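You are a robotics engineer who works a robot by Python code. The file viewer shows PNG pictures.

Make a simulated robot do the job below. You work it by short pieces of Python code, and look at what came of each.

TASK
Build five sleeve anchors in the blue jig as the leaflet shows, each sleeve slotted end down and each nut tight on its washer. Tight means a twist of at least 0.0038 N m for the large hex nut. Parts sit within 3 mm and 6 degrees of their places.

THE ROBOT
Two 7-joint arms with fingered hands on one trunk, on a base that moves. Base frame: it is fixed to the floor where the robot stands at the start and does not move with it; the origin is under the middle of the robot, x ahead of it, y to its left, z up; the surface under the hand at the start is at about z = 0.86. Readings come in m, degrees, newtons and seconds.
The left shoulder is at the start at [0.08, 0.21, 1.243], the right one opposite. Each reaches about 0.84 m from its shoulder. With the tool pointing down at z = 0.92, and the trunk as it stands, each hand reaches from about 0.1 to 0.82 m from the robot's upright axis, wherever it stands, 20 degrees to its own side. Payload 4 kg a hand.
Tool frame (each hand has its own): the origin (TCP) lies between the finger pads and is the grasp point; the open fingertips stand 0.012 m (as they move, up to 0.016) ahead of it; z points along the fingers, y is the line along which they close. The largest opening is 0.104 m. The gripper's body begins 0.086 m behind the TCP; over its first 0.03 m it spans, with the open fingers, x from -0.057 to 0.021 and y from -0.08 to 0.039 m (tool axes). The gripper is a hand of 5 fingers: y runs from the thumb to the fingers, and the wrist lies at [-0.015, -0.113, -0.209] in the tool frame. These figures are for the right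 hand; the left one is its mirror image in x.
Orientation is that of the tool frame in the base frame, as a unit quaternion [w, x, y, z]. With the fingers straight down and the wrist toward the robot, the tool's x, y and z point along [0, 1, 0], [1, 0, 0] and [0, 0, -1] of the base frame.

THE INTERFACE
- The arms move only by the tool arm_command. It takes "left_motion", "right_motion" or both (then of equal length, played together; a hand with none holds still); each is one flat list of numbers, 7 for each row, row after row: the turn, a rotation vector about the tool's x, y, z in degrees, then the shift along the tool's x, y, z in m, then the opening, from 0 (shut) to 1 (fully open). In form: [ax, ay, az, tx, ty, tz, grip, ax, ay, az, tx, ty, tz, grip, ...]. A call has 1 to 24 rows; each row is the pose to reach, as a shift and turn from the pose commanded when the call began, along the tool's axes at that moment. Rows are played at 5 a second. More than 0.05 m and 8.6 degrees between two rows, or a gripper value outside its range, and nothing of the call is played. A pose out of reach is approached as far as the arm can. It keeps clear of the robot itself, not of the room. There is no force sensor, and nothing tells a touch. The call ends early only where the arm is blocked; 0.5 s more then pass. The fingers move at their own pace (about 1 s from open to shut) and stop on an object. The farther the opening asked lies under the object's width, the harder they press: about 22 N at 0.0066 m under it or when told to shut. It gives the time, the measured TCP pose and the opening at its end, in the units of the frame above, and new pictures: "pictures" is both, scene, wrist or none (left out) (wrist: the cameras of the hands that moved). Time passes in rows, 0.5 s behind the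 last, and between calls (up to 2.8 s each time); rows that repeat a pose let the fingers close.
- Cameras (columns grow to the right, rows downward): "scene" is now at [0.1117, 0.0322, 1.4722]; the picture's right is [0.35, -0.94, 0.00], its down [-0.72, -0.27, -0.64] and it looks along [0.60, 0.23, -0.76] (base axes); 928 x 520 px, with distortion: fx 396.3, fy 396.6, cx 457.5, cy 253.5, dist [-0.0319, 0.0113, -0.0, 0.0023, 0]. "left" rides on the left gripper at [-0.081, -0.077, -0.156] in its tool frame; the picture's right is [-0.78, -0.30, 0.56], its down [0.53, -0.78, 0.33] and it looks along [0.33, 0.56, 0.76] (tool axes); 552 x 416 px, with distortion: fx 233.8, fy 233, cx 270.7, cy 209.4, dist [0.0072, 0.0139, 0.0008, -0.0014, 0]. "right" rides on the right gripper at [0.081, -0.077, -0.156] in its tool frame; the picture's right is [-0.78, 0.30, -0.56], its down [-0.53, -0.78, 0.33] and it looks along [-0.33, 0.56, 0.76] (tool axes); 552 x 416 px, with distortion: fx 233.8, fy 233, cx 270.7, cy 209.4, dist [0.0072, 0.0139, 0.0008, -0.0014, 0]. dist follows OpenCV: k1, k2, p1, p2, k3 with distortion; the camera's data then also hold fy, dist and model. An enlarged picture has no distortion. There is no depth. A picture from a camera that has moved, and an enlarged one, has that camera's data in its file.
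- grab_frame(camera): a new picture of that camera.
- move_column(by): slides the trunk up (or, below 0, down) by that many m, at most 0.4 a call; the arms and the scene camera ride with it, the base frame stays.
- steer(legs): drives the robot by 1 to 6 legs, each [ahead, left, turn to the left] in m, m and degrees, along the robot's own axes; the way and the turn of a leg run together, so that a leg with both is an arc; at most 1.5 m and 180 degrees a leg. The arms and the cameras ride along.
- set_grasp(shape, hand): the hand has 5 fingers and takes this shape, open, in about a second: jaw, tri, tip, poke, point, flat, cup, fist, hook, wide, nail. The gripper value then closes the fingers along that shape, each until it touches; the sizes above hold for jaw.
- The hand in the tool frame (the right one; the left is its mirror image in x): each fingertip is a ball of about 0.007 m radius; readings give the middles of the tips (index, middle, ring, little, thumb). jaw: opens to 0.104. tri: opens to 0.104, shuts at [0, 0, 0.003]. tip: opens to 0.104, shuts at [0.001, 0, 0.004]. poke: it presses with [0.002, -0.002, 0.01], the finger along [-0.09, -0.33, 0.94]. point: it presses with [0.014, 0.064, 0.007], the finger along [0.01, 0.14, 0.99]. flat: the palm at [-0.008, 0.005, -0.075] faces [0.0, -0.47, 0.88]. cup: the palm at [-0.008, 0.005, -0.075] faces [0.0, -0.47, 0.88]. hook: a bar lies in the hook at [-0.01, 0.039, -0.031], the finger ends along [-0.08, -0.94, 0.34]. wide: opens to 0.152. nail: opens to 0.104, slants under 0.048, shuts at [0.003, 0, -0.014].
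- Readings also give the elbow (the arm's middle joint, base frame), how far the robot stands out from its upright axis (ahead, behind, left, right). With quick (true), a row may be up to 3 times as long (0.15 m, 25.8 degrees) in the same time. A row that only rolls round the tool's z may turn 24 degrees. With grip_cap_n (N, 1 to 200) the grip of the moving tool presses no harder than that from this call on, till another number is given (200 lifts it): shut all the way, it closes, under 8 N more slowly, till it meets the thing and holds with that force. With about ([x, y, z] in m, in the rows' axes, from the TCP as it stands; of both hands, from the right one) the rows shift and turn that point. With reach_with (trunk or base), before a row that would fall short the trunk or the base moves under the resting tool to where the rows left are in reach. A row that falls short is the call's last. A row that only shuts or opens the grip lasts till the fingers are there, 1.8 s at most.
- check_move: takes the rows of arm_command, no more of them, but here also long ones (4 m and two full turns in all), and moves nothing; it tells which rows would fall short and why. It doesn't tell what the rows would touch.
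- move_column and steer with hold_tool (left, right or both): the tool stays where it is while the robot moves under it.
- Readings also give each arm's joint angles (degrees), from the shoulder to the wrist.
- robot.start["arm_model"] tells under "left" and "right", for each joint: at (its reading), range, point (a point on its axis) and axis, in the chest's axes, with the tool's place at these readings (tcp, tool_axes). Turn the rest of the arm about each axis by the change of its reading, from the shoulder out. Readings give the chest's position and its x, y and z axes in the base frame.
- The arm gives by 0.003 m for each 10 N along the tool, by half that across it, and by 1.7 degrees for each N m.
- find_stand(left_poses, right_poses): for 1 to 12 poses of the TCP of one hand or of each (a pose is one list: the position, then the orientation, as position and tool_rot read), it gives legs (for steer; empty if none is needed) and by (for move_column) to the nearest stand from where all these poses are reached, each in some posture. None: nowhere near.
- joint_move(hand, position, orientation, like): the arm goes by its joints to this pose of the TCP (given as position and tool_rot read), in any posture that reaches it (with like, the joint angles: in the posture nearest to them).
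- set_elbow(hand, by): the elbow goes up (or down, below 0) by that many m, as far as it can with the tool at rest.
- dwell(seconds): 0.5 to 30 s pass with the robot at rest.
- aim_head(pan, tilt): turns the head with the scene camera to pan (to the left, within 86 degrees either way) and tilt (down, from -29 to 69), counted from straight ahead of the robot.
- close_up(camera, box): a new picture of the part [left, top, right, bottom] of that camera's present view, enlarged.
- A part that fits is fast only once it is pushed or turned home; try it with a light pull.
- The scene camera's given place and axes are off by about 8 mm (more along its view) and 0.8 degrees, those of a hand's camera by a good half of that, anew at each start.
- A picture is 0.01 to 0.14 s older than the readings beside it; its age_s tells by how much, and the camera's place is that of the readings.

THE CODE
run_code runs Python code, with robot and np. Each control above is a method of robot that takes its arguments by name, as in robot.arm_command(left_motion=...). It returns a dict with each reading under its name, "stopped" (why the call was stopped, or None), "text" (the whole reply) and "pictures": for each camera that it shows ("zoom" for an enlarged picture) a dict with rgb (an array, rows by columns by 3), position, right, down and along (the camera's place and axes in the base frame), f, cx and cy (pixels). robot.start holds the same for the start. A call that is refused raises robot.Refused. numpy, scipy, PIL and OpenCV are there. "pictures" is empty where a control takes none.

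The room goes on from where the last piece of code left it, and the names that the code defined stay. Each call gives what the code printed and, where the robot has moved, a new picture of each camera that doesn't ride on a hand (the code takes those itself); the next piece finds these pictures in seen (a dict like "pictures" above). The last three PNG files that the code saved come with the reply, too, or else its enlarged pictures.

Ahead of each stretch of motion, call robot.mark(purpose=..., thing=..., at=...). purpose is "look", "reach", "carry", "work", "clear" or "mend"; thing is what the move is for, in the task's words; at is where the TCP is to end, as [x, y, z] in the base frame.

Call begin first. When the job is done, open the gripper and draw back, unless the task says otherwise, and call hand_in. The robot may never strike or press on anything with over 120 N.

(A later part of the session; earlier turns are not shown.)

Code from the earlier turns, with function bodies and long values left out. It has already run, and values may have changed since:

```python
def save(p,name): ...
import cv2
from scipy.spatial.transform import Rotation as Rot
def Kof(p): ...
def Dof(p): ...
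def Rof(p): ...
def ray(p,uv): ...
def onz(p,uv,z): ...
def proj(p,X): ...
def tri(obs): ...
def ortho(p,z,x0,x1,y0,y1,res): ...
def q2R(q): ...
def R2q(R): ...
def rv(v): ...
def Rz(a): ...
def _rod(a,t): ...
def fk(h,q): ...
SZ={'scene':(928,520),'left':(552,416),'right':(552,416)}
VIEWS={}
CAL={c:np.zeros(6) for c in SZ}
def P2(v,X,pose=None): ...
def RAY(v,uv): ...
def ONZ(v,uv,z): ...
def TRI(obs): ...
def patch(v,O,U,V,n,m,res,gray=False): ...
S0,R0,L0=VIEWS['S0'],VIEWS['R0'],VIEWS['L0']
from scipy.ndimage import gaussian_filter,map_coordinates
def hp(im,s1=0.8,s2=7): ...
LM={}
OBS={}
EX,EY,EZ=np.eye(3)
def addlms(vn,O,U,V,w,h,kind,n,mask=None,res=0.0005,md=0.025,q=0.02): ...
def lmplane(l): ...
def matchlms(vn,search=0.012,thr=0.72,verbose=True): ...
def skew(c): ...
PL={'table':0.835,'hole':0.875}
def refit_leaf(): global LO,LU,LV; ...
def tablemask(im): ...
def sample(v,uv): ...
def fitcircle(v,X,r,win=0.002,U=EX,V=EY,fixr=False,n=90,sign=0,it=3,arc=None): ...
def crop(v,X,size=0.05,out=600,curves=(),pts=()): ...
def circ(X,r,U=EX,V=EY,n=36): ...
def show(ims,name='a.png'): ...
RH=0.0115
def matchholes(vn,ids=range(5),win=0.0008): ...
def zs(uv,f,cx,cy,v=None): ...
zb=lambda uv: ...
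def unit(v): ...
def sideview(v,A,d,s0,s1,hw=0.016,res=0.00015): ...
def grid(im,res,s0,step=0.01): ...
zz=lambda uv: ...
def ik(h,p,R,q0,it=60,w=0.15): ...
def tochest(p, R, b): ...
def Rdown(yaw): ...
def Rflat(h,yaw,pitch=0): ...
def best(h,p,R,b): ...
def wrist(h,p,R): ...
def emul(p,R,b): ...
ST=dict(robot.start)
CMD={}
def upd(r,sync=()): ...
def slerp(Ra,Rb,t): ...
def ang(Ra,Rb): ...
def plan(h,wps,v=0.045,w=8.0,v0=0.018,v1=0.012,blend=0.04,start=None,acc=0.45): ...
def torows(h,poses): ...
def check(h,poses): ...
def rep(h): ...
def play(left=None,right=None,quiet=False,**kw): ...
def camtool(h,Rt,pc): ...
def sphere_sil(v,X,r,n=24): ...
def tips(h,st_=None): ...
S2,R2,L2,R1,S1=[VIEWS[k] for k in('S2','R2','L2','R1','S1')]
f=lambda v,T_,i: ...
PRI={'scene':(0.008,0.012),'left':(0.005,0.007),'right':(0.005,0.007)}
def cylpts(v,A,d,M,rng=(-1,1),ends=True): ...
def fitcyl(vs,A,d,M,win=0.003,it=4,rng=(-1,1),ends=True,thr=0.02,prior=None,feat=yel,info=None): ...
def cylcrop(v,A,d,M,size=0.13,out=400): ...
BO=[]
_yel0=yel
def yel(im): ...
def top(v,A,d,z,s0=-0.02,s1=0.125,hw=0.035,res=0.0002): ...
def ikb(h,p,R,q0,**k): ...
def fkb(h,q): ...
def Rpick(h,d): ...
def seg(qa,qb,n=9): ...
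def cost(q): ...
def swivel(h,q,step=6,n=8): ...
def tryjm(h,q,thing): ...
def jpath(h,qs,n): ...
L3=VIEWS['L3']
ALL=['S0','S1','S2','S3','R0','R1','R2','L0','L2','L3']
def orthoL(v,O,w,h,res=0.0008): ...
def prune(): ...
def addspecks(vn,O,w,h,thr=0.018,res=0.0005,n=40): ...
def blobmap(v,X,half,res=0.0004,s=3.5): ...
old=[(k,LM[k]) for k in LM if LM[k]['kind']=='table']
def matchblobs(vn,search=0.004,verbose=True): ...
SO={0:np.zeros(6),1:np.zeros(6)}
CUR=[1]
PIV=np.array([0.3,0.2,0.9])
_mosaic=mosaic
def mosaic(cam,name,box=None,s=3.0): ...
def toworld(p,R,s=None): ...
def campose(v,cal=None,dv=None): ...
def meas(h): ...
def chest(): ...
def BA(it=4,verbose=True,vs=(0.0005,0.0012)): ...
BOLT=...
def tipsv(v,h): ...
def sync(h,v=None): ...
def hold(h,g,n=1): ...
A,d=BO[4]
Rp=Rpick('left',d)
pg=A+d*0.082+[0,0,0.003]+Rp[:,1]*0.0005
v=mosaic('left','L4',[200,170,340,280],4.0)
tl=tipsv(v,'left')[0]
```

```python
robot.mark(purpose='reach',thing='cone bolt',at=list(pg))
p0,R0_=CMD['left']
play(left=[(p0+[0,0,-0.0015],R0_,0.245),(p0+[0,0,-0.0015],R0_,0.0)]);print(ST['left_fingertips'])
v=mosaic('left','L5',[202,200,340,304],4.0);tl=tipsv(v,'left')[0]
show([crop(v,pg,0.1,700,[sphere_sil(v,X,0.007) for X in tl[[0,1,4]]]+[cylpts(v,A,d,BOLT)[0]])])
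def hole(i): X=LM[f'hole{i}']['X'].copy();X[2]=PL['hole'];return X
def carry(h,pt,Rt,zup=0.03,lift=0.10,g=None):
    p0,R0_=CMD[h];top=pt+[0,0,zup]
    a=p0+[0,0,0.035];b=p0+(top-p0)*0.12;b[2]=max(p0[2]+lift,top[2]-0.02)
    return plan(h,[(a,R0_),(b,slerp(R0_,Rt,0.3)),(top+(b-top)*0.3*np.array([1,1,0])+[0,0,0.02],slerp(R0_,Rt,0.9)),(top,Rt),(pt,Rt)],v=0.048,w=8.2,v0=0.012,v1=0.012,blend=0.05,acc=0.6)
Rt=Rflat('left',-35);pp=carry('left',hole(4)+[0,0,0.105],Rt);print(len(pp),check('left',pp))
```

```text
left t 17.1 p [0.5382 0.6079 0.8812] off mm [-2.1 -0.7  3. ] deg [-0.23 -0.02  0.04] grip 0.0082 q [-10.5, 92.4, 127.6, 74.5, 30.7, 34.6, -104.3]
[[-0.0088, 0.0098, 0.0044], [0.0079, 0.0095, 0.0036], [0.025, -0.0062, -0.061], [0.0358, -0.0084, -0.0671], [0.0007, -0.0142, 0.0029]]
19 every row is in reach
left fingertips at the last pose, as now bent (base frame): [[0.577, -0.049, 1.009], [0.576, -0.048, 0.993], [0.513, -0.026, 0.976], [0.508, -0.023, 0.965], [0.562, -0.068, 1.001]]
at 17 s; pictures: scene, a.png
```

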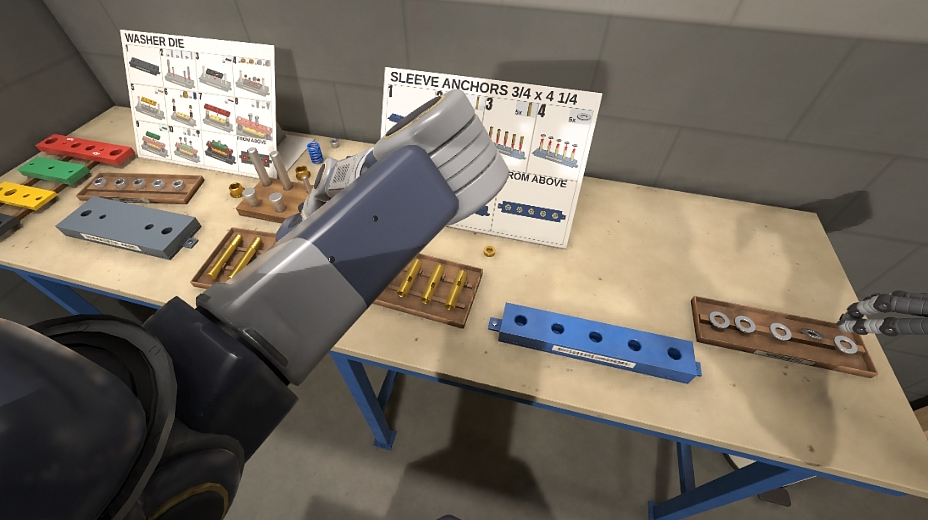

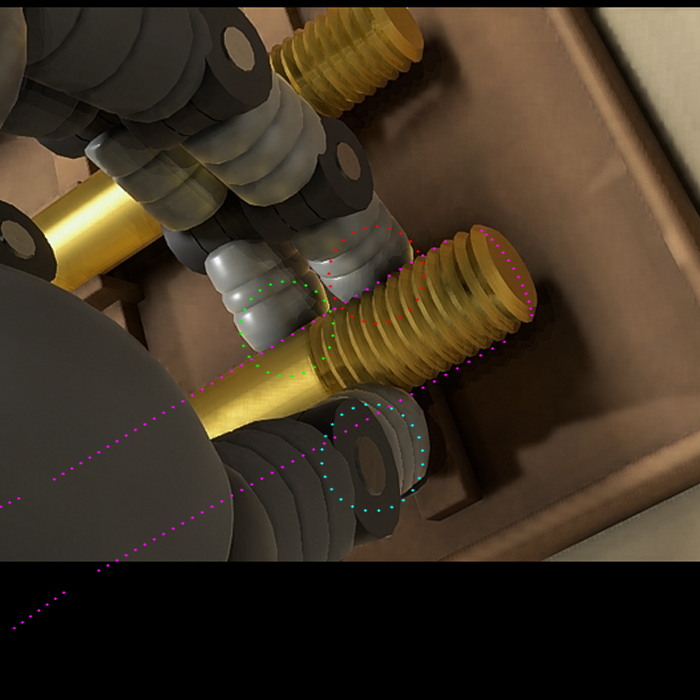

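```python
def intool(v,h,A,d,s=0.082):
    _,p,R=tipsv(v,h);return R.T@(A+d*s-p),R.T@d
for vn in('L4','L5'):
    v=VIEWS[vn];A1,d1,inf=fitcyl([v],*BO[4],BOLT,rng=(0.058,0.11),win=0.003)
    print(vn,A1,d1,inf,intool(v,'left',A1,d1))
v=mosaic('left','L5b',[150,120,426,328],2.0)
show([crop(VIEWS['L4'],pg,0.08,500),crop(VIEWS['L5'],pg,0.08,500,[cylpts(VIEWS['L5'],A1,d1,BOLT)[0]]),crop(v,pg,0.2,500)])
```

```text
L4 [0.4574 0.5939 0.8731] [ 0.9801  0.1977 -0.0188] {'n': [43], 'ends': [0, 6], 'res': np.float64(0.057), 'dr': np.float64(0.01), 'dL': np.float64(0.0)} (array([-0.0001,  0.0016,  0.0096]), array([-0.9998,  0.0067,  0.0186]))
L5 [0.4585 0.595  0.8736] [ 0.9766  0.2046 -0.0663] {'n': [32], 'ends': [0, 8], 'res': np.float64(0.083), 'dr': np.float64(-0.01), 'dL': np.float64(-0.0)} (array([-0.0011,  0.0037,  0.013 ]), array([-0.9977,  0.0163,  0.0659]))
at 17 s; pictures: a.png
```

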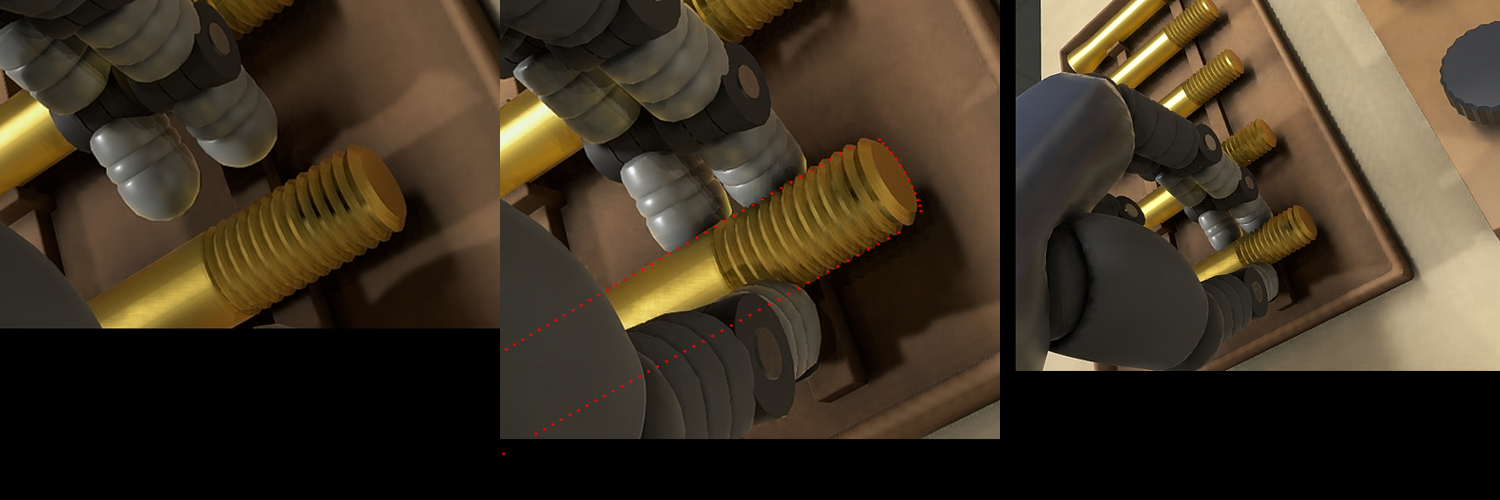

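```python
pt=hole(4)+[0,0,0.105];sync('left')
robot.mark(purpose='carry',thing='cone bolt',at=list(pt))
play(left=carry('left',pt,Rt));print(ST['left_fingertips'])
BASE={}
def snap(cam,name,X,size,s=None):
    """enlarged picture round the point X, size in m"""
    b=robot.grab_frame(camera=cam)['pictures'][cam];v=dict(b);v['cam']=cam;v['stand']=CUR[0];R,t=campose(v);c=R.T@(np.array(X)-t)
    uv=cv2.projectPoints(c.reshape(1,3),np.zeros(3),np.zeros(3),Kof(b),Dof(b))[0].ravel();hw=b['f']*size/2/c[2]*np.linalg.norm(c)/c[2];W,H=SZ[cam]
    s=s or min(6,H/2/hw)
    return mosaic(cam,name,[uv[0]-min(hw,W/2/s) if s*hw<=H/2+1e-6 else uv[0]-hw,uv[1]-hw+0.01,uv[0]+min(hw,W/2/s) if s*hw<=H/2+1e-6 else uv[0]+hw,uv[1]+hw-0.01],s)
X=hole(4)+[0,0,0.055]
vs=snap('scene','S5',X,0.14);vr=snap('right','R5',X,0.14);vl=mosaic('left','L6',[140,0,552,416],2.6)
show([crop(vs,X,0.17,600),crop(vr,X,0.17,600)]);save(vl,'b.png')
```

```text
left t 24.0 p [ 0.5707 -0.0544  0.9973] off mm [ 3.4  1.5 -1.6] deg [0.2  0.36 0.03] grip 0.0069 q [-76.7, 28.8, 22.9, 61.9, 78.6, 58.8, 1.3]
[[-0.0098, 0.0106, 0.0042], [0.01, 0.0097, 0.0033], [0.025, -0.0037, -0.0652], [0.0371, -0.0055, -0.0707], [-0.0011, -0.0129, 0.0035]]
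at 24 s; pictures: scene, a.png, b.png
```

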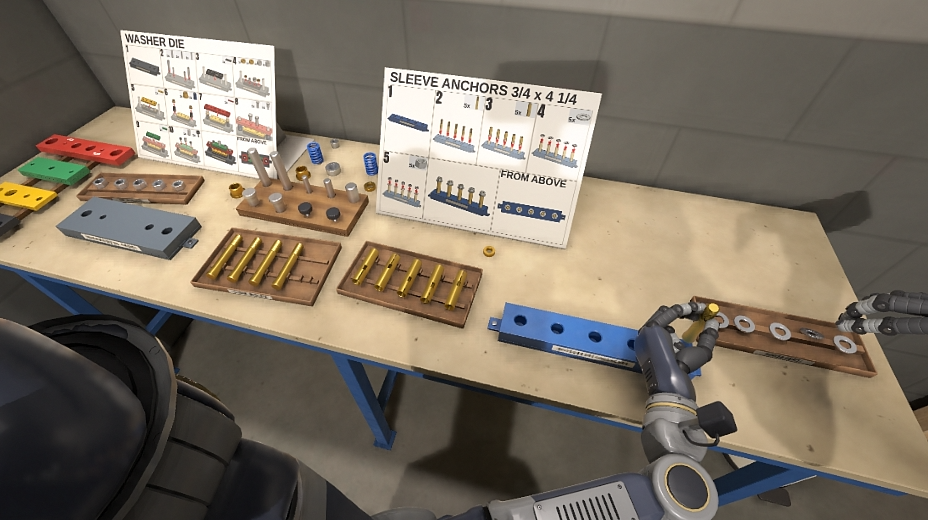

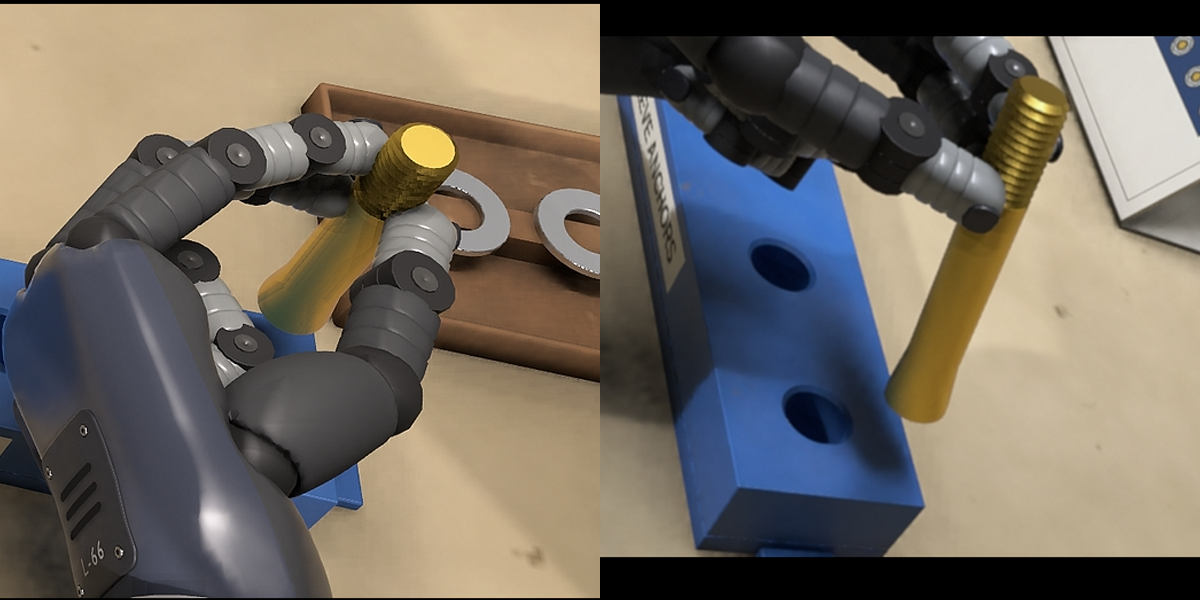

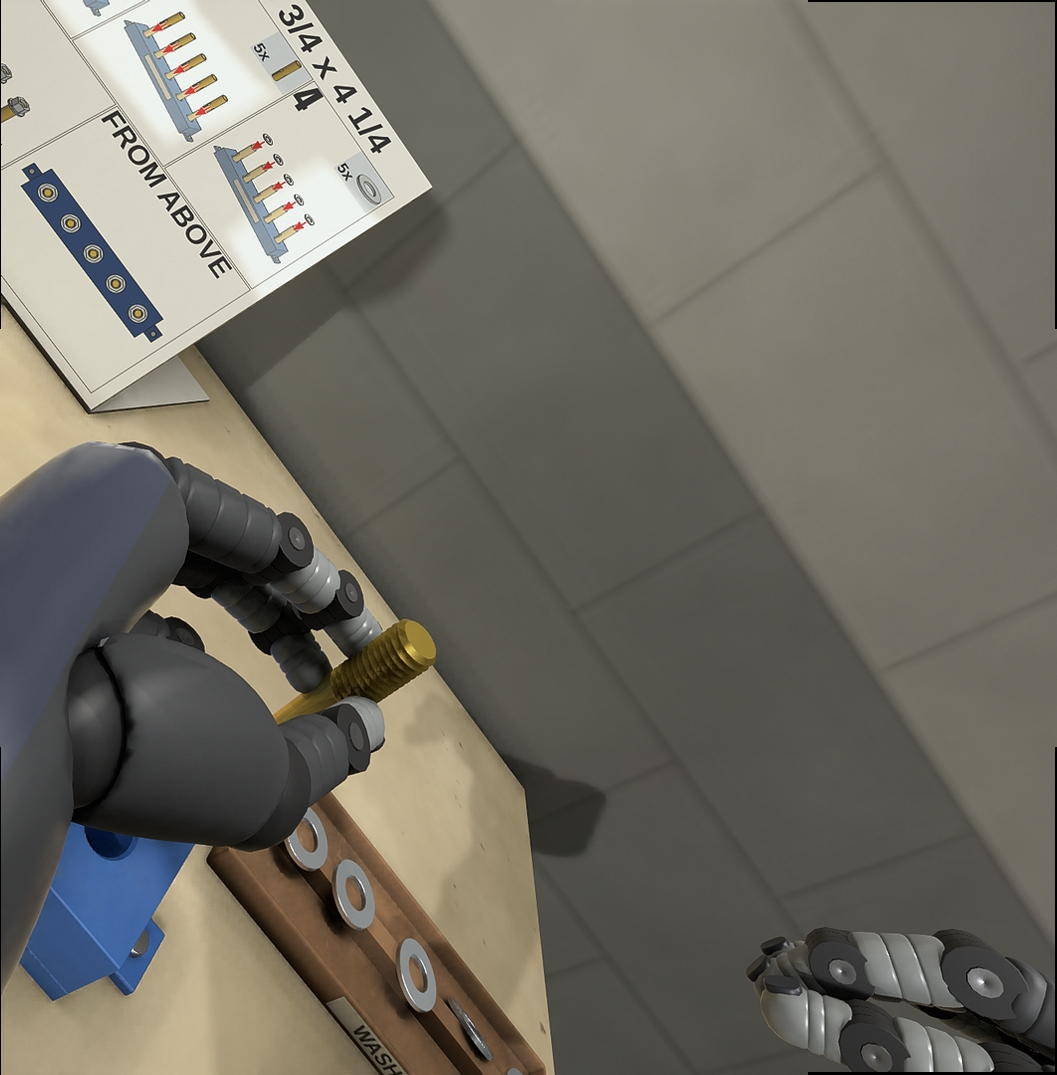

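```python
def reg(*vns,verbose=True):
    for vn in vns: matchlms(vn,search=0.004,thr=0.78,verbose=False);matchblobs(vn,0.003,False)
    BA(it=3,verbose=list(vns) if verbose else False)
mosaic('scene','S6',[500,130,760,420],4.5);mosaic('right','R6',[130,30,330,240],4.0)
reg('S6','R6','L6');S6,R6,L6=VIEWS['S6'],VIEWS['R6'],VIEWS['L6']
def uncrop(v,X,size,out,uv):
    R,t=campose(v);c=P2(v,X);hw=v['f']*size/2/((X-t)@R)[2];return c+(np.array(uv)-out/2)*2*hw/out
T_=TRI([(vs,uncrop(vs,X,.17,600,(428,147))),(vr,uncrop(vr,X,.17,600,(443,97))),(L6,(420,642))]);print(T_)
B_=TRI([(vs,uncrop(vs,X,.17,600,(291,305))),(vr,uncrop(vr,X,.17,600,(316,403)))]);print(B_,np.linalg.norm(T_[0]-B_[0]))
d=unit(T_[0]-B_[0]);A=T_[0]-d*0.1075
A,d,inf=fitcyl([S6,R6,L6],A,d,BOLT,rng=[(-1,1),(-1,1),(0.06,1)]);print(A,d,inf,intool(L6,'left',A,d),hole(4))
show([cylcrop(v,A,d,BOLT,0.14,450) for v in(S6,R6,L6)])
```

```text
scene [ 4.2 -0.9 -4.8] [ 0.53 -0.39 -0.63] sd [0.7 0.6 0.8]
left [-0.9 -5.5 10.4] [0.31 0.33 0.06] sd [0.5 0.5 0.6]
right [ 2.3  0.2 -5.8] [ 0.14 -0.63 -0.14] sd [0.6 0.6 0.7]
{'table': (0.8608, 0.0006), 'hole': (0.8949, 0.0006)} {0: ([-1.2, -0.4], -0.02), 1: ([0.0, 0.0], 0.0)}
S6 30 med mm 0.05 dv [-0.39 -0.25  0.15] [-0.002  0.007 -0.008]
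R6 49 med mm 0.05 dv [ 0.13  0.09 -0.31] [ 0.003 -0.022 -0.066]
L6 21 med mm 0.04 dv [-0.16 -0.41 -0.19] [-0.048  0.039 -0.043]
(array([ 0.5682, -0.055 ,  1.0257]), array([0.0005, 0.0005, 0.0006]))
(array([ 0.5859, -0.0652,  0.9201]), array([0.0002, 0.0002])) 0.10759022043276216
[ 0.5856 -0.0655  0.9218] [-0.1661  0.1017  0.9808] {'n': [55, 57, 30], 'ends': [8, 15], 'res': np.float64(0.068), 'dr': np.float64(-0.33), 'dL': np.float64(-0.19)} (array([-0.0052, -0.0009,  0.0024]), array([-0.9794, -0.0139, -0.2015])) [ 0.5678 -0.0557  0.8949]
at 24 s; pictures: a.png
```

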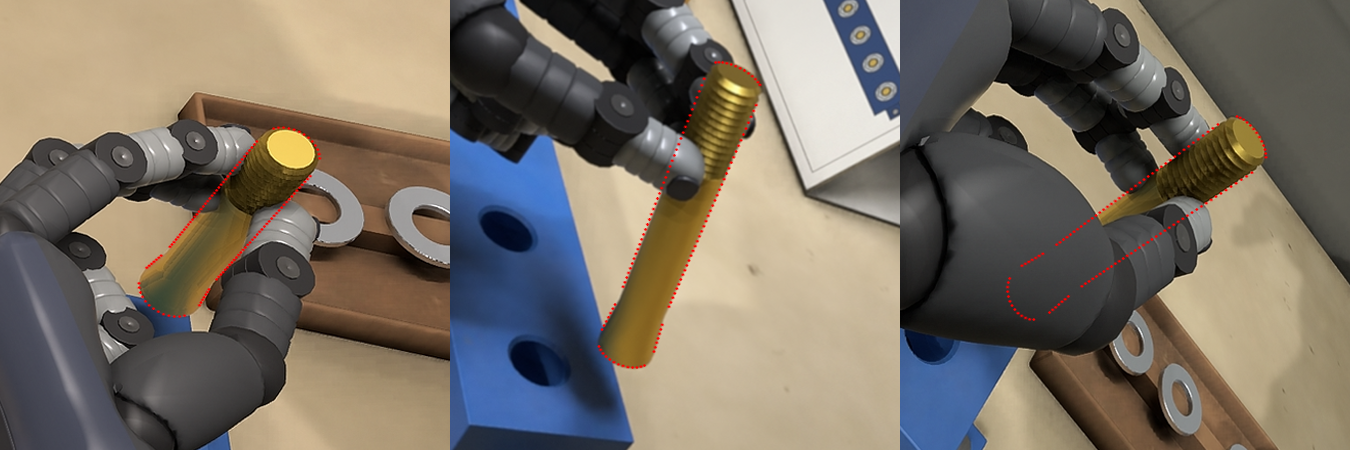

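```python
def minrot(a,b):
    c=np.cross(a,b);s=np.linalg.norm(c)
    return np.eye(3) if s<1e-9 else Rot.from_rotvec(c/s*np.arctan2(s,a@b)).as_matrix()
def align(h,A,d,tgt,up=EZ):
    p,R=CMD[h];Q=minrot(d,up);return tgt+Q@(p-A),Q@R
def held(h,A,d):
    p,R=CMD[h];return R.T@(A-p),R.T@d
def unheld(h,HB,pose=None):
    p,R=meas(h) if pose is None else pose;return p+R@HB[0],R@HB[1]
NV=[10]
def look3(X,cams=('scene','right','left'),size=0.2):
    out=[];NV[0]+=1
    for c in cams:
        n=f'{c[0].upper()}{NV[0]}'
        if c=='left': out.append(mosaic('left',n,[140,0,340,300],2.76))
        elif c=='right': out.append(mosaic('right',n,[130,30,300,240],3.25))
        else: out.append(snap('scene',n,X,0.30,4.2))
    reg(*[v['name'] for v in out],verbose=False);return out
sync('left',L6);HB=held('left',A,d)
pt,Rt2=align('left',A,d,hole(4)+[0,0,0.007])
robot.mark(purpose='carry',thing='cone bolt',at=list(pt))
play(left=plan('left',[(pt,Rt2)],v=0.015,w=4,v0=0.01,v1=0.006))
vs,vr,vl=look3(hole(4)+[0,0,0.05]);sync('left',vl)
A,d,inf=fitcyl([vs,vr,vl],*unheld('left',HB,CMD['left']),BOLT,rng=[(-1,1),(-1,1),(0.06,1)]);print(A,d,inf,intool(vl,'left',A,d),'err',(A-hole(4))*1000)
show([crop(v,hole(4)+[0,0,0.05],0.15,450,[cylpts(v,A,d,BOLT)[0],circ(hole(4),RH)]) for v in(vs,vr,vl)])
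```

```text
left t 25.1 p [ 0.5654 -0.0514  0.9779] off mm [-0.1  1.7 -1.3] deg [-0.05 -0.8   0.06] grip 0.0069 q [-81.3, 29.6, 29.2, 65.9, 88.0, 58.2, -14.5]
[ 0.5691 -0.056   0.8982] [-0.0023  0.0046  1.    ] {'n': [49, 47, 30], 'ends': [0, 23], 'res': np.float64(0.073), 'dr': np.float64(-0.34), 'dL': np.float64(-0.0)} (array([-0.0027, -0.0005,  0.0048]), array([-0.9811, -0.0045, -0.1932])) err [ 0.7541 -0.4548  3.6791]
at 25 s; pictures: scene, a.png
```

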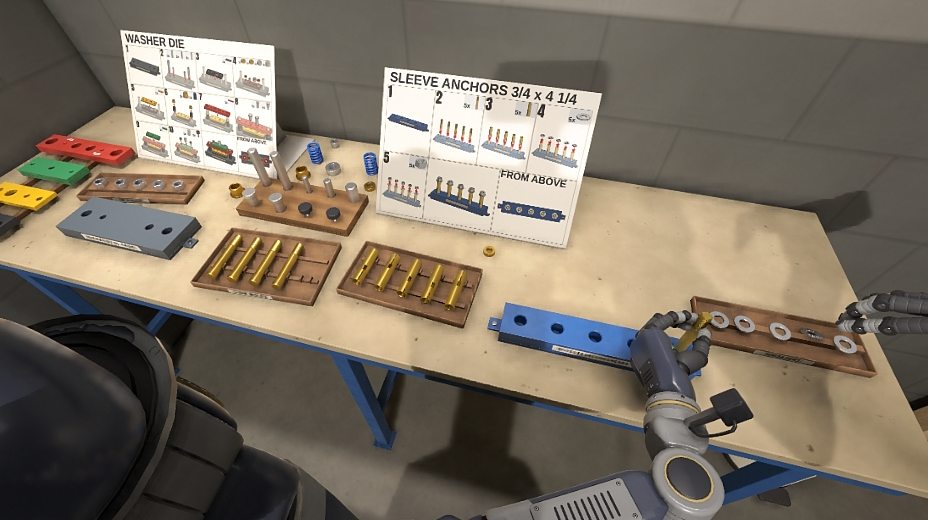

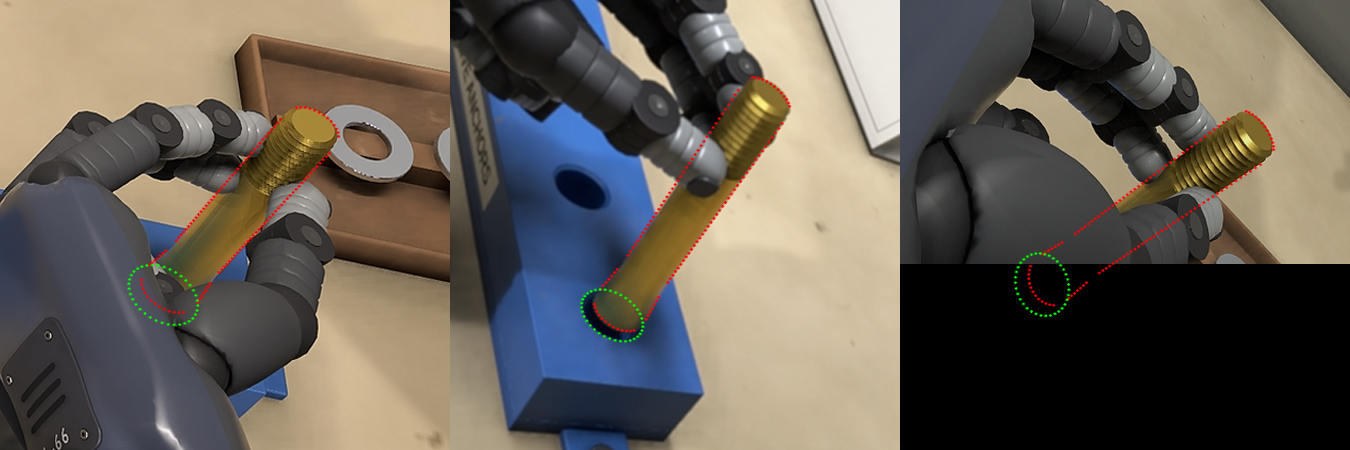

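```python
def refcyl(vs,A,d,M,win=0.002,it=5,rng=(-1,1),ends=True,vertical=False,masks=None):
    """maximise colour-edge strength along the whole outline"""
    A=np.array(A,float);d=unit(d);sig=0.0006
    for k in range(it):
        U=unit(np.cross(d,[0.1,0.3,0.2] if abs(d[2])>0.9 else EZ));V=np.cross(d,U);J=[];GG=[];VI=[];KK=[]
        rs=np.arange(-win-0.0006,win+0.00061,0.00005)
        for iv,v in enumerate(vs):
            X,N,S,K=cylpts(v,A,d,M,rng[iv] if isinstance(rng,list) else rng,ends)
            if len(X)==0: continue
            tg=np.cross(N,unit(A-campose(v)[1]))
            im=sum(sample(v,P2(v,X[:,None]+tg[:,None]*o+N[:,None]*rs[None,:,None])) for o in(-0.0006,0,0.0006))/3
            y=gaussian_filter(np.sqrt(im+10),(0,2.5,0));G=np.linalg.norm(np.gradient(y,axis=1),axis=2)/0.05
            yl=_yel0(im);kk=24;pad=np.pad(yl,((0,0),(kk,kk)),mode='edge');cs=np.cumsum(pad,1);n=len(rs)
            ins=(cs[:,kk-6:kk-6+n]-cs[:,0:n])/(kk-6);outs=(cs[:,2*kk:2*kk+n]-cs[:,kk+6:kk+6+n])/(kk-6)
            G=G/(G+2.5)*np.clip((0.2-outs)/0.06,0.15,1)*np.clip((ins-outs)/0.04+0.3,0.1,1)
            ok=im.sum(-1).min(1)>0
            J.append(np.c_[N,(N@U)*S,(N@V)*S][ok]);GG.append(G[ok]);VI.append(np.full(ok.sum(),iv));KK.append(K[ok])
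        J=np.vstack(J);G=np.vstack(GG);VI=np.concatenate(VI);KK=np.concatenate(KK);x=np.zeros(5);G=G**2
        Pm=np.diag([0.05,0.05,0.05,0.003,0.003]) if not vertical else np.diag([0.05,0.05,0.05,10,10])
        for _ in range(12):
            wk=G*np.exp(-(rs[None,:]-(J@x)[:,None])**2/2/sig**2);W_=wk.sum(1)+1e-9;e=(wk*rs).sum(1)/W_;w=np.sqrt(W_/np.percentile(W_,70))
            x=np.linalg.lstsq(np.vstack([J*w[:,None],Pm]),np.r_[e*w,np.zeros(5)],rcond=None)[0]
        A=A+x[:3];d=unit(d+x[3]*U+x[4]*V);sig=max(0.0002,sig*0.7)
    rr=e-J@x;good=w>0.6
    return A,d,dict(n=[int((good&(VI==i)).sum()) for i in range(len(vs))],ends=[int((good&(KK==j)).sum()) for j in(1,2)],res=float(round(np.median(abs(rr[good]))*1000,3)),dr=float(round(np.mean(rr[good&(KK==0)])*1000,2)))
BOLT=dict(L=0.1075,prof=[(s,0.00785 if s<0.079 else 0.0076) for s in np.arange(0.024,0.103,0.002)]+[(s,0.0095-0.0016*(s-0.001)/0.019) for s in np.arange(0.004,0.018,0.002)],ends=[(0.0003,0.0092,-1),(0.1075,0.0066,1)])
RG=[(-1,1),(-1,1),(0.06,1)]
A1,d1,inf=refcyl([vs,vr,vl],A,d,BOLT,rng=RG);print(A1,d1,inf,intool(vl,'left',A1,d1),'err',(A1-hole(4))*1000)
A0,d0,inf=refcyl([S6,R6,L6],*unheld('left',HB,tipsv(L6,'left')[1:]),BOLT,rng=RG);print(A0,d0,inf,intool(L6,'left',A0,d0))
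show([[crop(v,A1+d1*s,0.06,400,[cylpts(v,A1,d1,BOLT)[0],circ(hole(4),RH)]) for v in(vs,vr,vl)] for s in(0.085,0.02)])
```

```text
[ 0.569  -0.0564  0.8976] [0.002  0.0077 1.    ] {'n': [73, 102, 40], 'ends': [13, 38], 'res': 0.024, 'dr': -0.0} (array([-0.0021, -0.0005,  0.0051]), array([-0.9815,  0.0006, -0.1915])) err [ 0.6307 -0.8488  3.0321]
[ 0.5863 -0.0656  0.921 ] [-0.1669  0.1023  0.9806] {'n': [95, 107, 39], 'ends': [26, 39], 'res': 0.03, 'dr': -0.01} (array([-0.0047, -0.0009,  0.0032]), array([-0.9791, -0.0138, -0.2029]))
at 25 s; pictures: a.png
```

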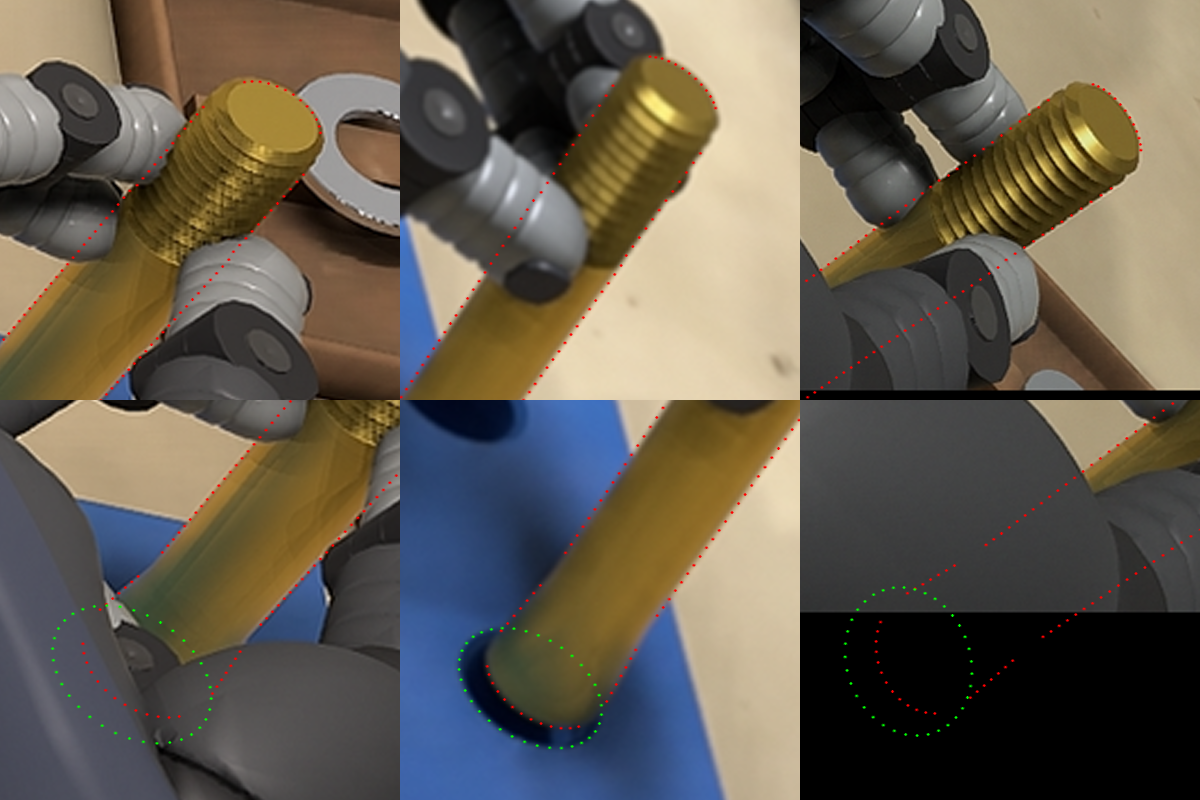

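```python
def edgescore(v,C,r):
    th=np.linspace(0,2*np.pi,72,endpoint=False);D=np.c_[np.cos(th),np.sin(th),0*th]
    a=sample(v,P2(v,(C+D*(r-0.0003))[None]))[0];b=sample(v,P2(v,(C+D*(r+0.0003))[None]))[0];return np.clip((a-b)[:,0],0,30).mean()
bb=max((sum(edgescore(R0,hole(i)-[0,0,D],r) for i in range(4)),D,r) for D in np.arange(0.012,0.032,0.00025) for r in np.arange(0.0095,0.0106,0.0001));print(bb)
HD=bb[1]
A,d=A1,d1
p1,R1_=align('left',A,d,hole(4)+[0,0,0.0]);p2,_=align('left',A,d,hole(4)-[0,0,HD])
robot.mark(purpose='carry',thing='cone bolt',at=list(p2))
HB=held('left',A,d)
play(left=[(p1,R1_,0)]+plan('left',[(p2,R1_)],v=0.006,v0=0.004,v1=0.004,start=(p1,R1_)))
vs,vr,vl=look3(hole(4)+[0,0,0.05]);pose=tipsv(vl,'left')[1:]
RG2=[(0.026,1),(0.026,1),(0.06,1)]
A,d,inf=fitcyl([vs,vr,vl],*unheld('left',HB,pose),BOLT,rng=RG2);A,d,inf=refcyl([vs,vr,vl],A,d,BOLT,rng=RG2);print(A,d,inf,intool(vl,'left',A,d),'err',(A-hole(4))*1000)
show([crop(v,hole(4)+[0,0,0.04],0.15,450,[cylpts(v,A,d,BOLT)[0],circ(hole(4),RH)]) for v in(vs,vr,vl)])
```

```text
(np.float32(52.666664), np.float64(0.02200000000000001), np.float64(0.009699999999999999))
left t 26.5 p [ 0.5639 -0.0518  0.9522] off mm [-0.3  0.2 -1.2] deg [0.05 0.43 0.2 ] grip 0.0072 q [-80.5, 29.1, 28.6, 61.8, 86.0, 58.3, -9.9]
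[ 0.5691 -0.0551  0.8715] [-0.0148 -0.0179  0.9997] {'n': [68, 74, 39], 'ends': [0, 39], 'res': 0.023, 'dr': -0.0} (array([-0.0019, -0.001 ,  0.0059]), array([-0.9794, -0.025 , -0.2005])) err [  0.4331   0.3996 -22.8018]
at 27 s; pictures: scene, a.png
```

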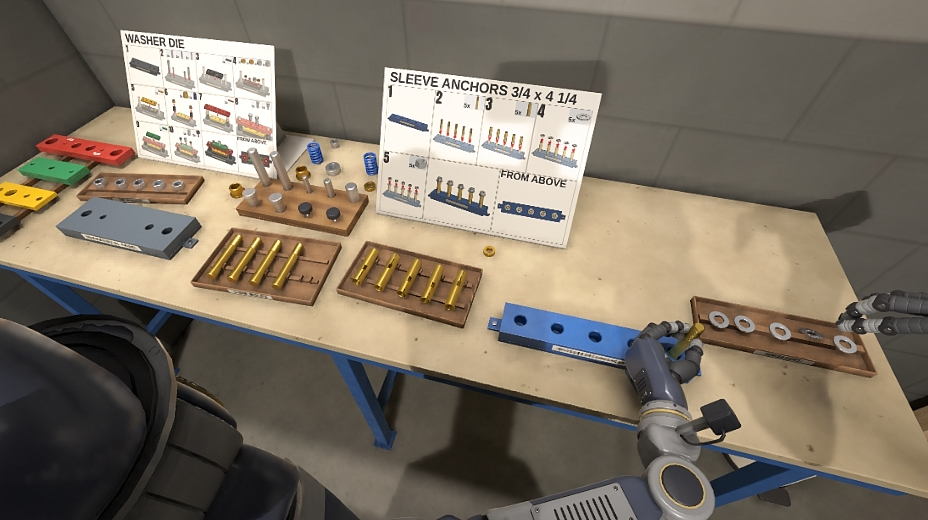

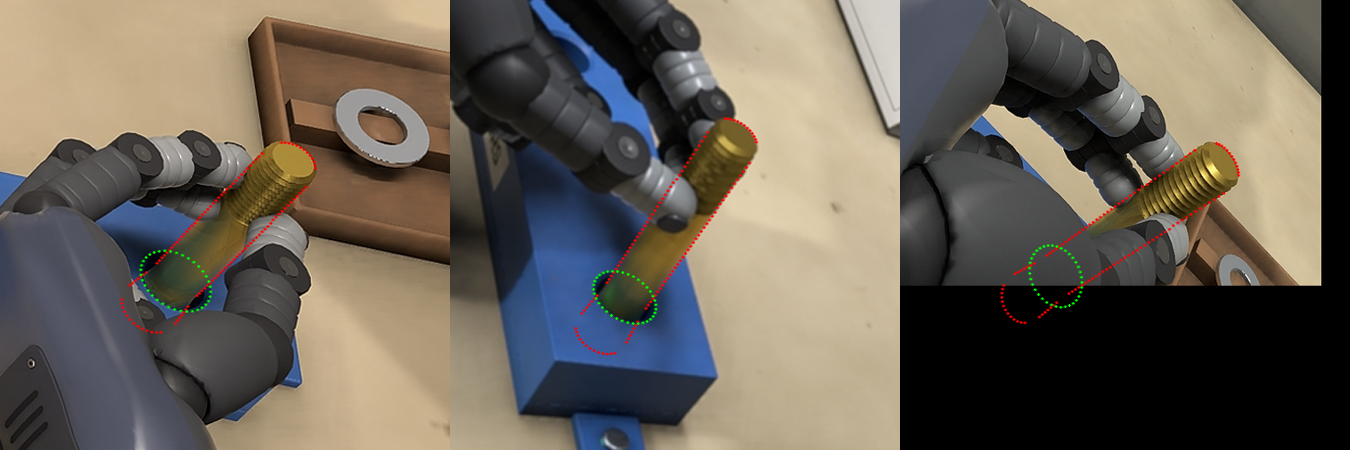

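```python
for i in range(4):
    A,d,inf=fitcyl([S0,S2,L2,L3],*BO[i],BOLT,win=0.002);A,d,inf=refcyl([S0,S2,L2,L3],A,d,BOLT);BO[i]=(A,d);print(A,d,inf)
def leave(h,pn,Rn,gn,gopen=0.34,back=0.05):
    """open, draw back along the fingers, then over the jig to the next hover"""
    p0,R0_=CMD[h];z=R0_[:,2].copy();z[2]=0;z=unit(z);a=p0-z*back+[0,0,0.012];b=a+(pn-a)*0.12;b[2]=1.04;b[0]=min(b[0],a[0])
    c=pn+(a-pn)*0.15;c[2]=max(1.0,pn[2]+0.07)
    return hold(h,gopen)+plan(h,[(a,R0_,gopen),(b,slerp(R0_,Rn,0.15),gopen),(c,slerp(R0_,Rn,0.9),gn),(pn+[0,0,0.03],Rn,gn),(pn,Rn,gn)],v=0.048,w=8.2,v0=0.015,v1=0.015,blend=0.04,acc=0.6,start=(p0,R0_,gopen))
SG=0.074
def boltgrasp(i):
    A,d=BO[i];R=Rpick('left',d);p=A+d*SG;p[2]=0.8812;return p,R
pg,Rp=boltgrasp(3);sync('left')
pp=leave('left',pg+[0,0,0.028],Rp,0.28);print(len(pp),check('left',pp).split('\n')[0])
robot.mark(purpose='clear',thing='cone bolt',at=list(CMD['left'][0]));play(left=pp[:1],quiet=True)
robot.mark(purpose='reach',thing='cone bolt',at=list(pg));play(left=pp[1:])
vl=mosaic('left','L20',[200,160,380,330],2.4);vs=snap('scene','S20',hole(4)+[0,0,0.04],0.2);vr=snap('right','R20',hole(4)+[0,0,0.04],0.2);reg('S20','R20',verbose=False)
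A,d,inf=refcyl([vs,vr],hole(4)-[0,0,0.0222],EZ,BOLT,rng=(0.026,1));print(A-hole(4),d,inf)
show([crop(vl,pg,0.14,450,[cylpts(vl,*BO[3],BOLT)[0]])]+[cylcrop(v,A,d,BOLT,0.14,450) for v in(vs,vr)])
```

```text
[0.4252 0.7732 0.8767] [ 0.9809  0.1944 -0.0019] {'n': [109, 111, 108, 77], 'ends': [38, 40], 'res': 0.026, 'dr': -0.0}
[0.4338 0.7292 0.8768] [ 0.9807  0.1955 -0.003 ] {'n': [110, 117, 111, 73], 'ends': [35, 43], 'res': 0.026, 'dr': -0.0}
[0.4426 0.684  0.8768] [ 0.9808  0.195  -0.003 ] {'n': [114, 117, 94, 66], 'ends': [41, 37], 'res': 0.021, 'dr': 0.0}
[0.4516 0.6375 0.8769] [ 0.981   0.194  -0.0032] {'n': [107, 110, 78, 111], 'ends': [41, 38], 'res': 0.022, 'dr': -0.0}
20 every row is in reach
left t 32.9 p [0.5236 0.6509 0.9089] off mm [-0.6 -1.  -0.3] deg [-0.23 -0.02  0.06] grip 0.0298 q [-5.1, 46.6, 53.8, 76.0, 114.1, 81.1, -128.9]
[-0.0005 -0.0002 -0.0265] [0.0015 0.0002 1.    ] {'n': [87, 89], 'ends': [0, 26], 'res': 0.02, 'dr': -0.01}
at 33 s; pictures: scene, a.png
```

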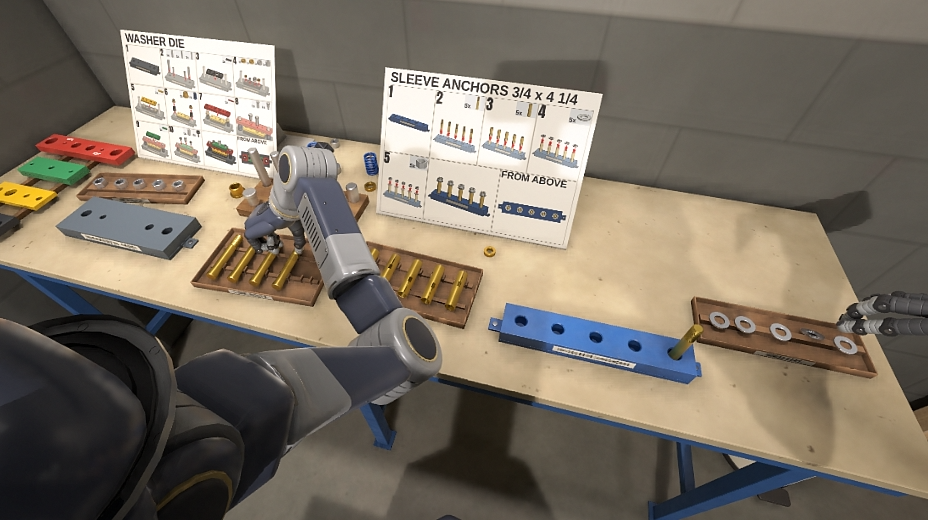

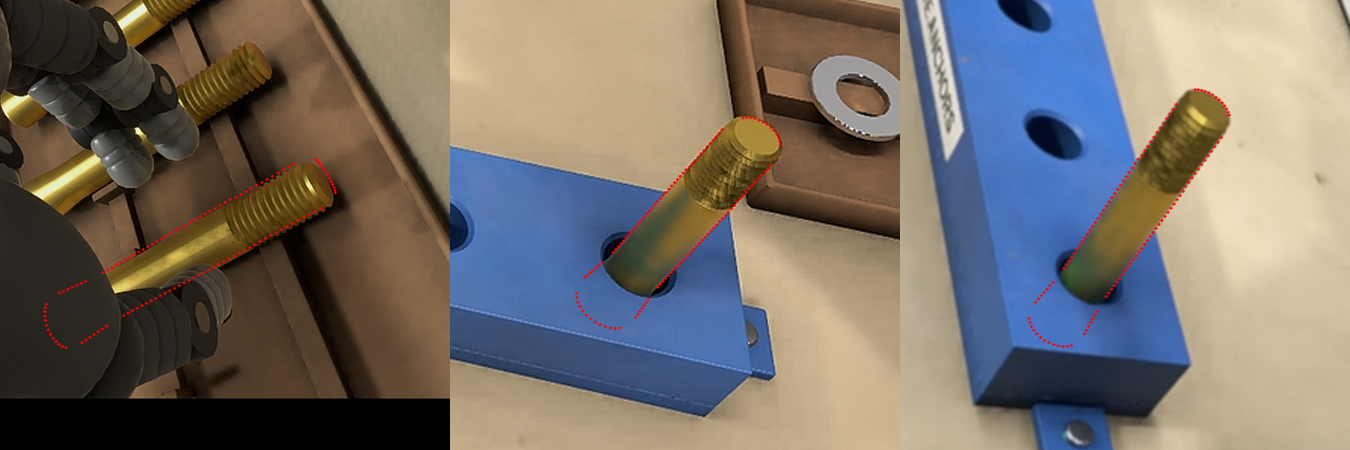

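```python
HD=0.0262
def pickbolt(i):
    pg,Rp=boltgrasp(i);sync('left')
    robot.mark(purpose='reach',thing='cone bolt',at=list(pg))
    play(left=plan('left',[(pg,Rp)],v=0.012,v0=0.01,v1=0.005)+[(pg,Rp,0.0)]);print(ST['left_fingertips'][:2],ST['left_fingertips'][4])
def measbolt(j,HB,show_=True,rg=RG):
    vs,vr,vl=look3(hole(j)+[0,0,0.06]);sync('left',vl);V=[vs,vr,vl]
    A,d=unheld('left',HB,CMD['left'])
    if len(HB)>2:   # coarse search over the lean
        best_=None
        for t in np.arange(-4,20,3.0):
            p,R=CMD['left'];dd=R@rv([0,-t,0])@np.array([-1.,0,0]);dd=dd if (R.T@dd)[2]*t<=0 else R@rv([0,t,0])@np.array([-1.,0,0])
            try: a,b,inf=fitcyl(V,p+R@[0,-0.001,0.003]-dd*HB[2],dd,BOLT,rng=rg,win=0.004)
            except Exception as ex: continue
            sc=sum(inf['n'])/(0.05+inf['res'])
            if best_ is None or sc>best_[0]: best_=(sc,a,b)
        A,d=best_[1:]
    else: A,d,inf=fitcyl(V,A,d,BOLT,rng=rg)
    A,d,inf=refcyl(V,A,d,BOLT,rng=rg);t=intool(vl,'left',A,d,SG)
    print('tilt',np.degrees(d[:2]).round(1),inf,'in tool',(t[0]*1000).round(1),np.degrees(t[1][1:]).round(1),'err',((A-hole(j))*1000).round(1))
    if show_: show([crop(v,hole(j)+[0,0,0.06],0.17,400,[cylpts(v,A,d,BOLT)[0],circ(hole(j),RH)]) for v in V])
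    return A,d
pickbolt(3)
if 0.004<ST['left_grip_width']<0.018:
    Rt=Rflat('left',-25,6);pt=hole(3)+[0,0,SG+0.022]-Rt[:,2]*0.004;sync('left')
    robot.mark(purpose='carry',thing='cone bolt',at=list(pt))
    pp=carry('left',pt,Rt);txt=check('left',pp);assert txt.startswith('every'),txt
    play(left=pp);A,d=measbolt(3,(np.zeros(3),EX,SG))
```

```text
left t 35.1 p [0.5253 0.6528 0.8821] off mm [1.1 0.9 0.9] deg [0.09 0.24 0.18] grip 0.0102 q [-5.3, 44.3, 54.5, 73.1, 114.5, 78.1, -125.4]
[[-0.0077, 0.0111, 0.0044], [0.0089, 0.0117, 0.004]] [0.0003, -0.0132, 0.0028]
left t 39.3 p [0.5551 0.0075 0.9905] off mm [-2.6 -0.3 -0.3] deg [ 0.11 -0.21 -0.21] grip 0.0076 q [-85.2, 25.1, 32.0, 70.5, 82.8, 67.4, -7.9]
tilt [ 1.5 -1.4] {'n': [86, 106, 41], 'ends': [14, 39], 'res': 0.03, 'dr': -0.02} in tool [ 0.  -2.8  6. ] [-0.5 -3.8] err [-4.1 -0.4 21.1]
at 39 s; pictures: scene, a.png
```

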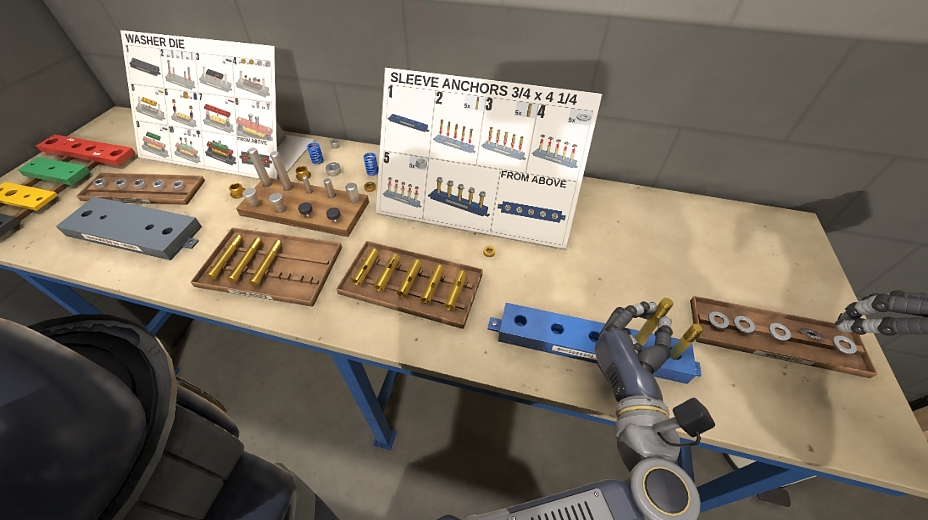

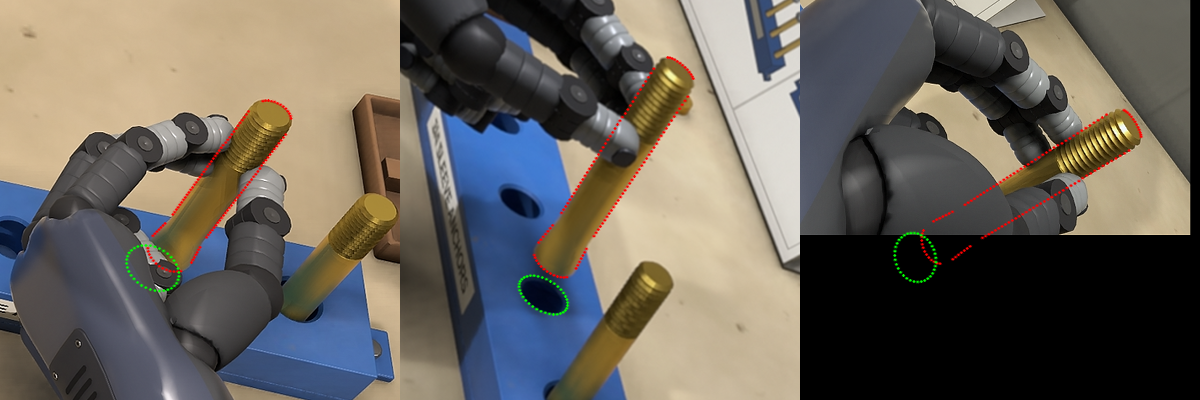

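```python
def putbolt(j,A,d):
    HB=held('left',A,d);pt,R=align('left',A,d,hole(j)+[0,0,0.005])
    robot.mark(purpose='carry',thing='cone bolt',at=list(pt-[0,0,0.03]))
    play(left=plan('left',[(pt,R)],v=0.012,w=4,v0=0.01,v1=0.007),quiet=True)
    A,d=measbolt(j,HB);HB=held('left',A,d)
    if np.linalg.norm((A-hole(j))[:2])>0.004 or A[2]-hole(j)[2]<0.001: raise RuntimeError('look')
    p1,R=align('left',A,d,hole(j)+[0,0,0.0005]);p2,_=align('left',A,d,hole(j)-[0,0,HD-0.001])
    play(left=[(p1,R,0)]+plan('left',[(p2,R)],v=0.008,v0=0.004,v1=0.004,start=(p1,R)))
    keep=CMD['left'];A,d=measbolt(j,HB,rg=RG2);CMD['left']=keep
    return A,d
A,d=putbolt(3,A,d)
```

```text
tilt [0.3 0. ] {'n': [89, 102, 41], 'ends': [19, 34], 'res': 0.027, 'dr': -0.01} in tool [-2.6 -1.3  6.7] [-0.2 -4. ] err [-1.3  0.1  5.5]
left t 41.7 p [0.5568 0.0074 0.9418] off mm [ 1.1 -2.6  0.4] deg [-0.24 -0.39  0.01] grip 0.0072 q [-82.3, 24.3, 30.5, 60.7, 77.7, 67.4, 5.6]
tilt [1.  0.1] {'n': [59, 76, 42], 'ends': [0, 39], 'res': 0.021, 'dr': -0.01} in tool [-0.4  0.9  6.7] [ 0.3 -2.7] err [  0.   -0.7 -26. ]
at 42 s; pictures: scene, a.png
```

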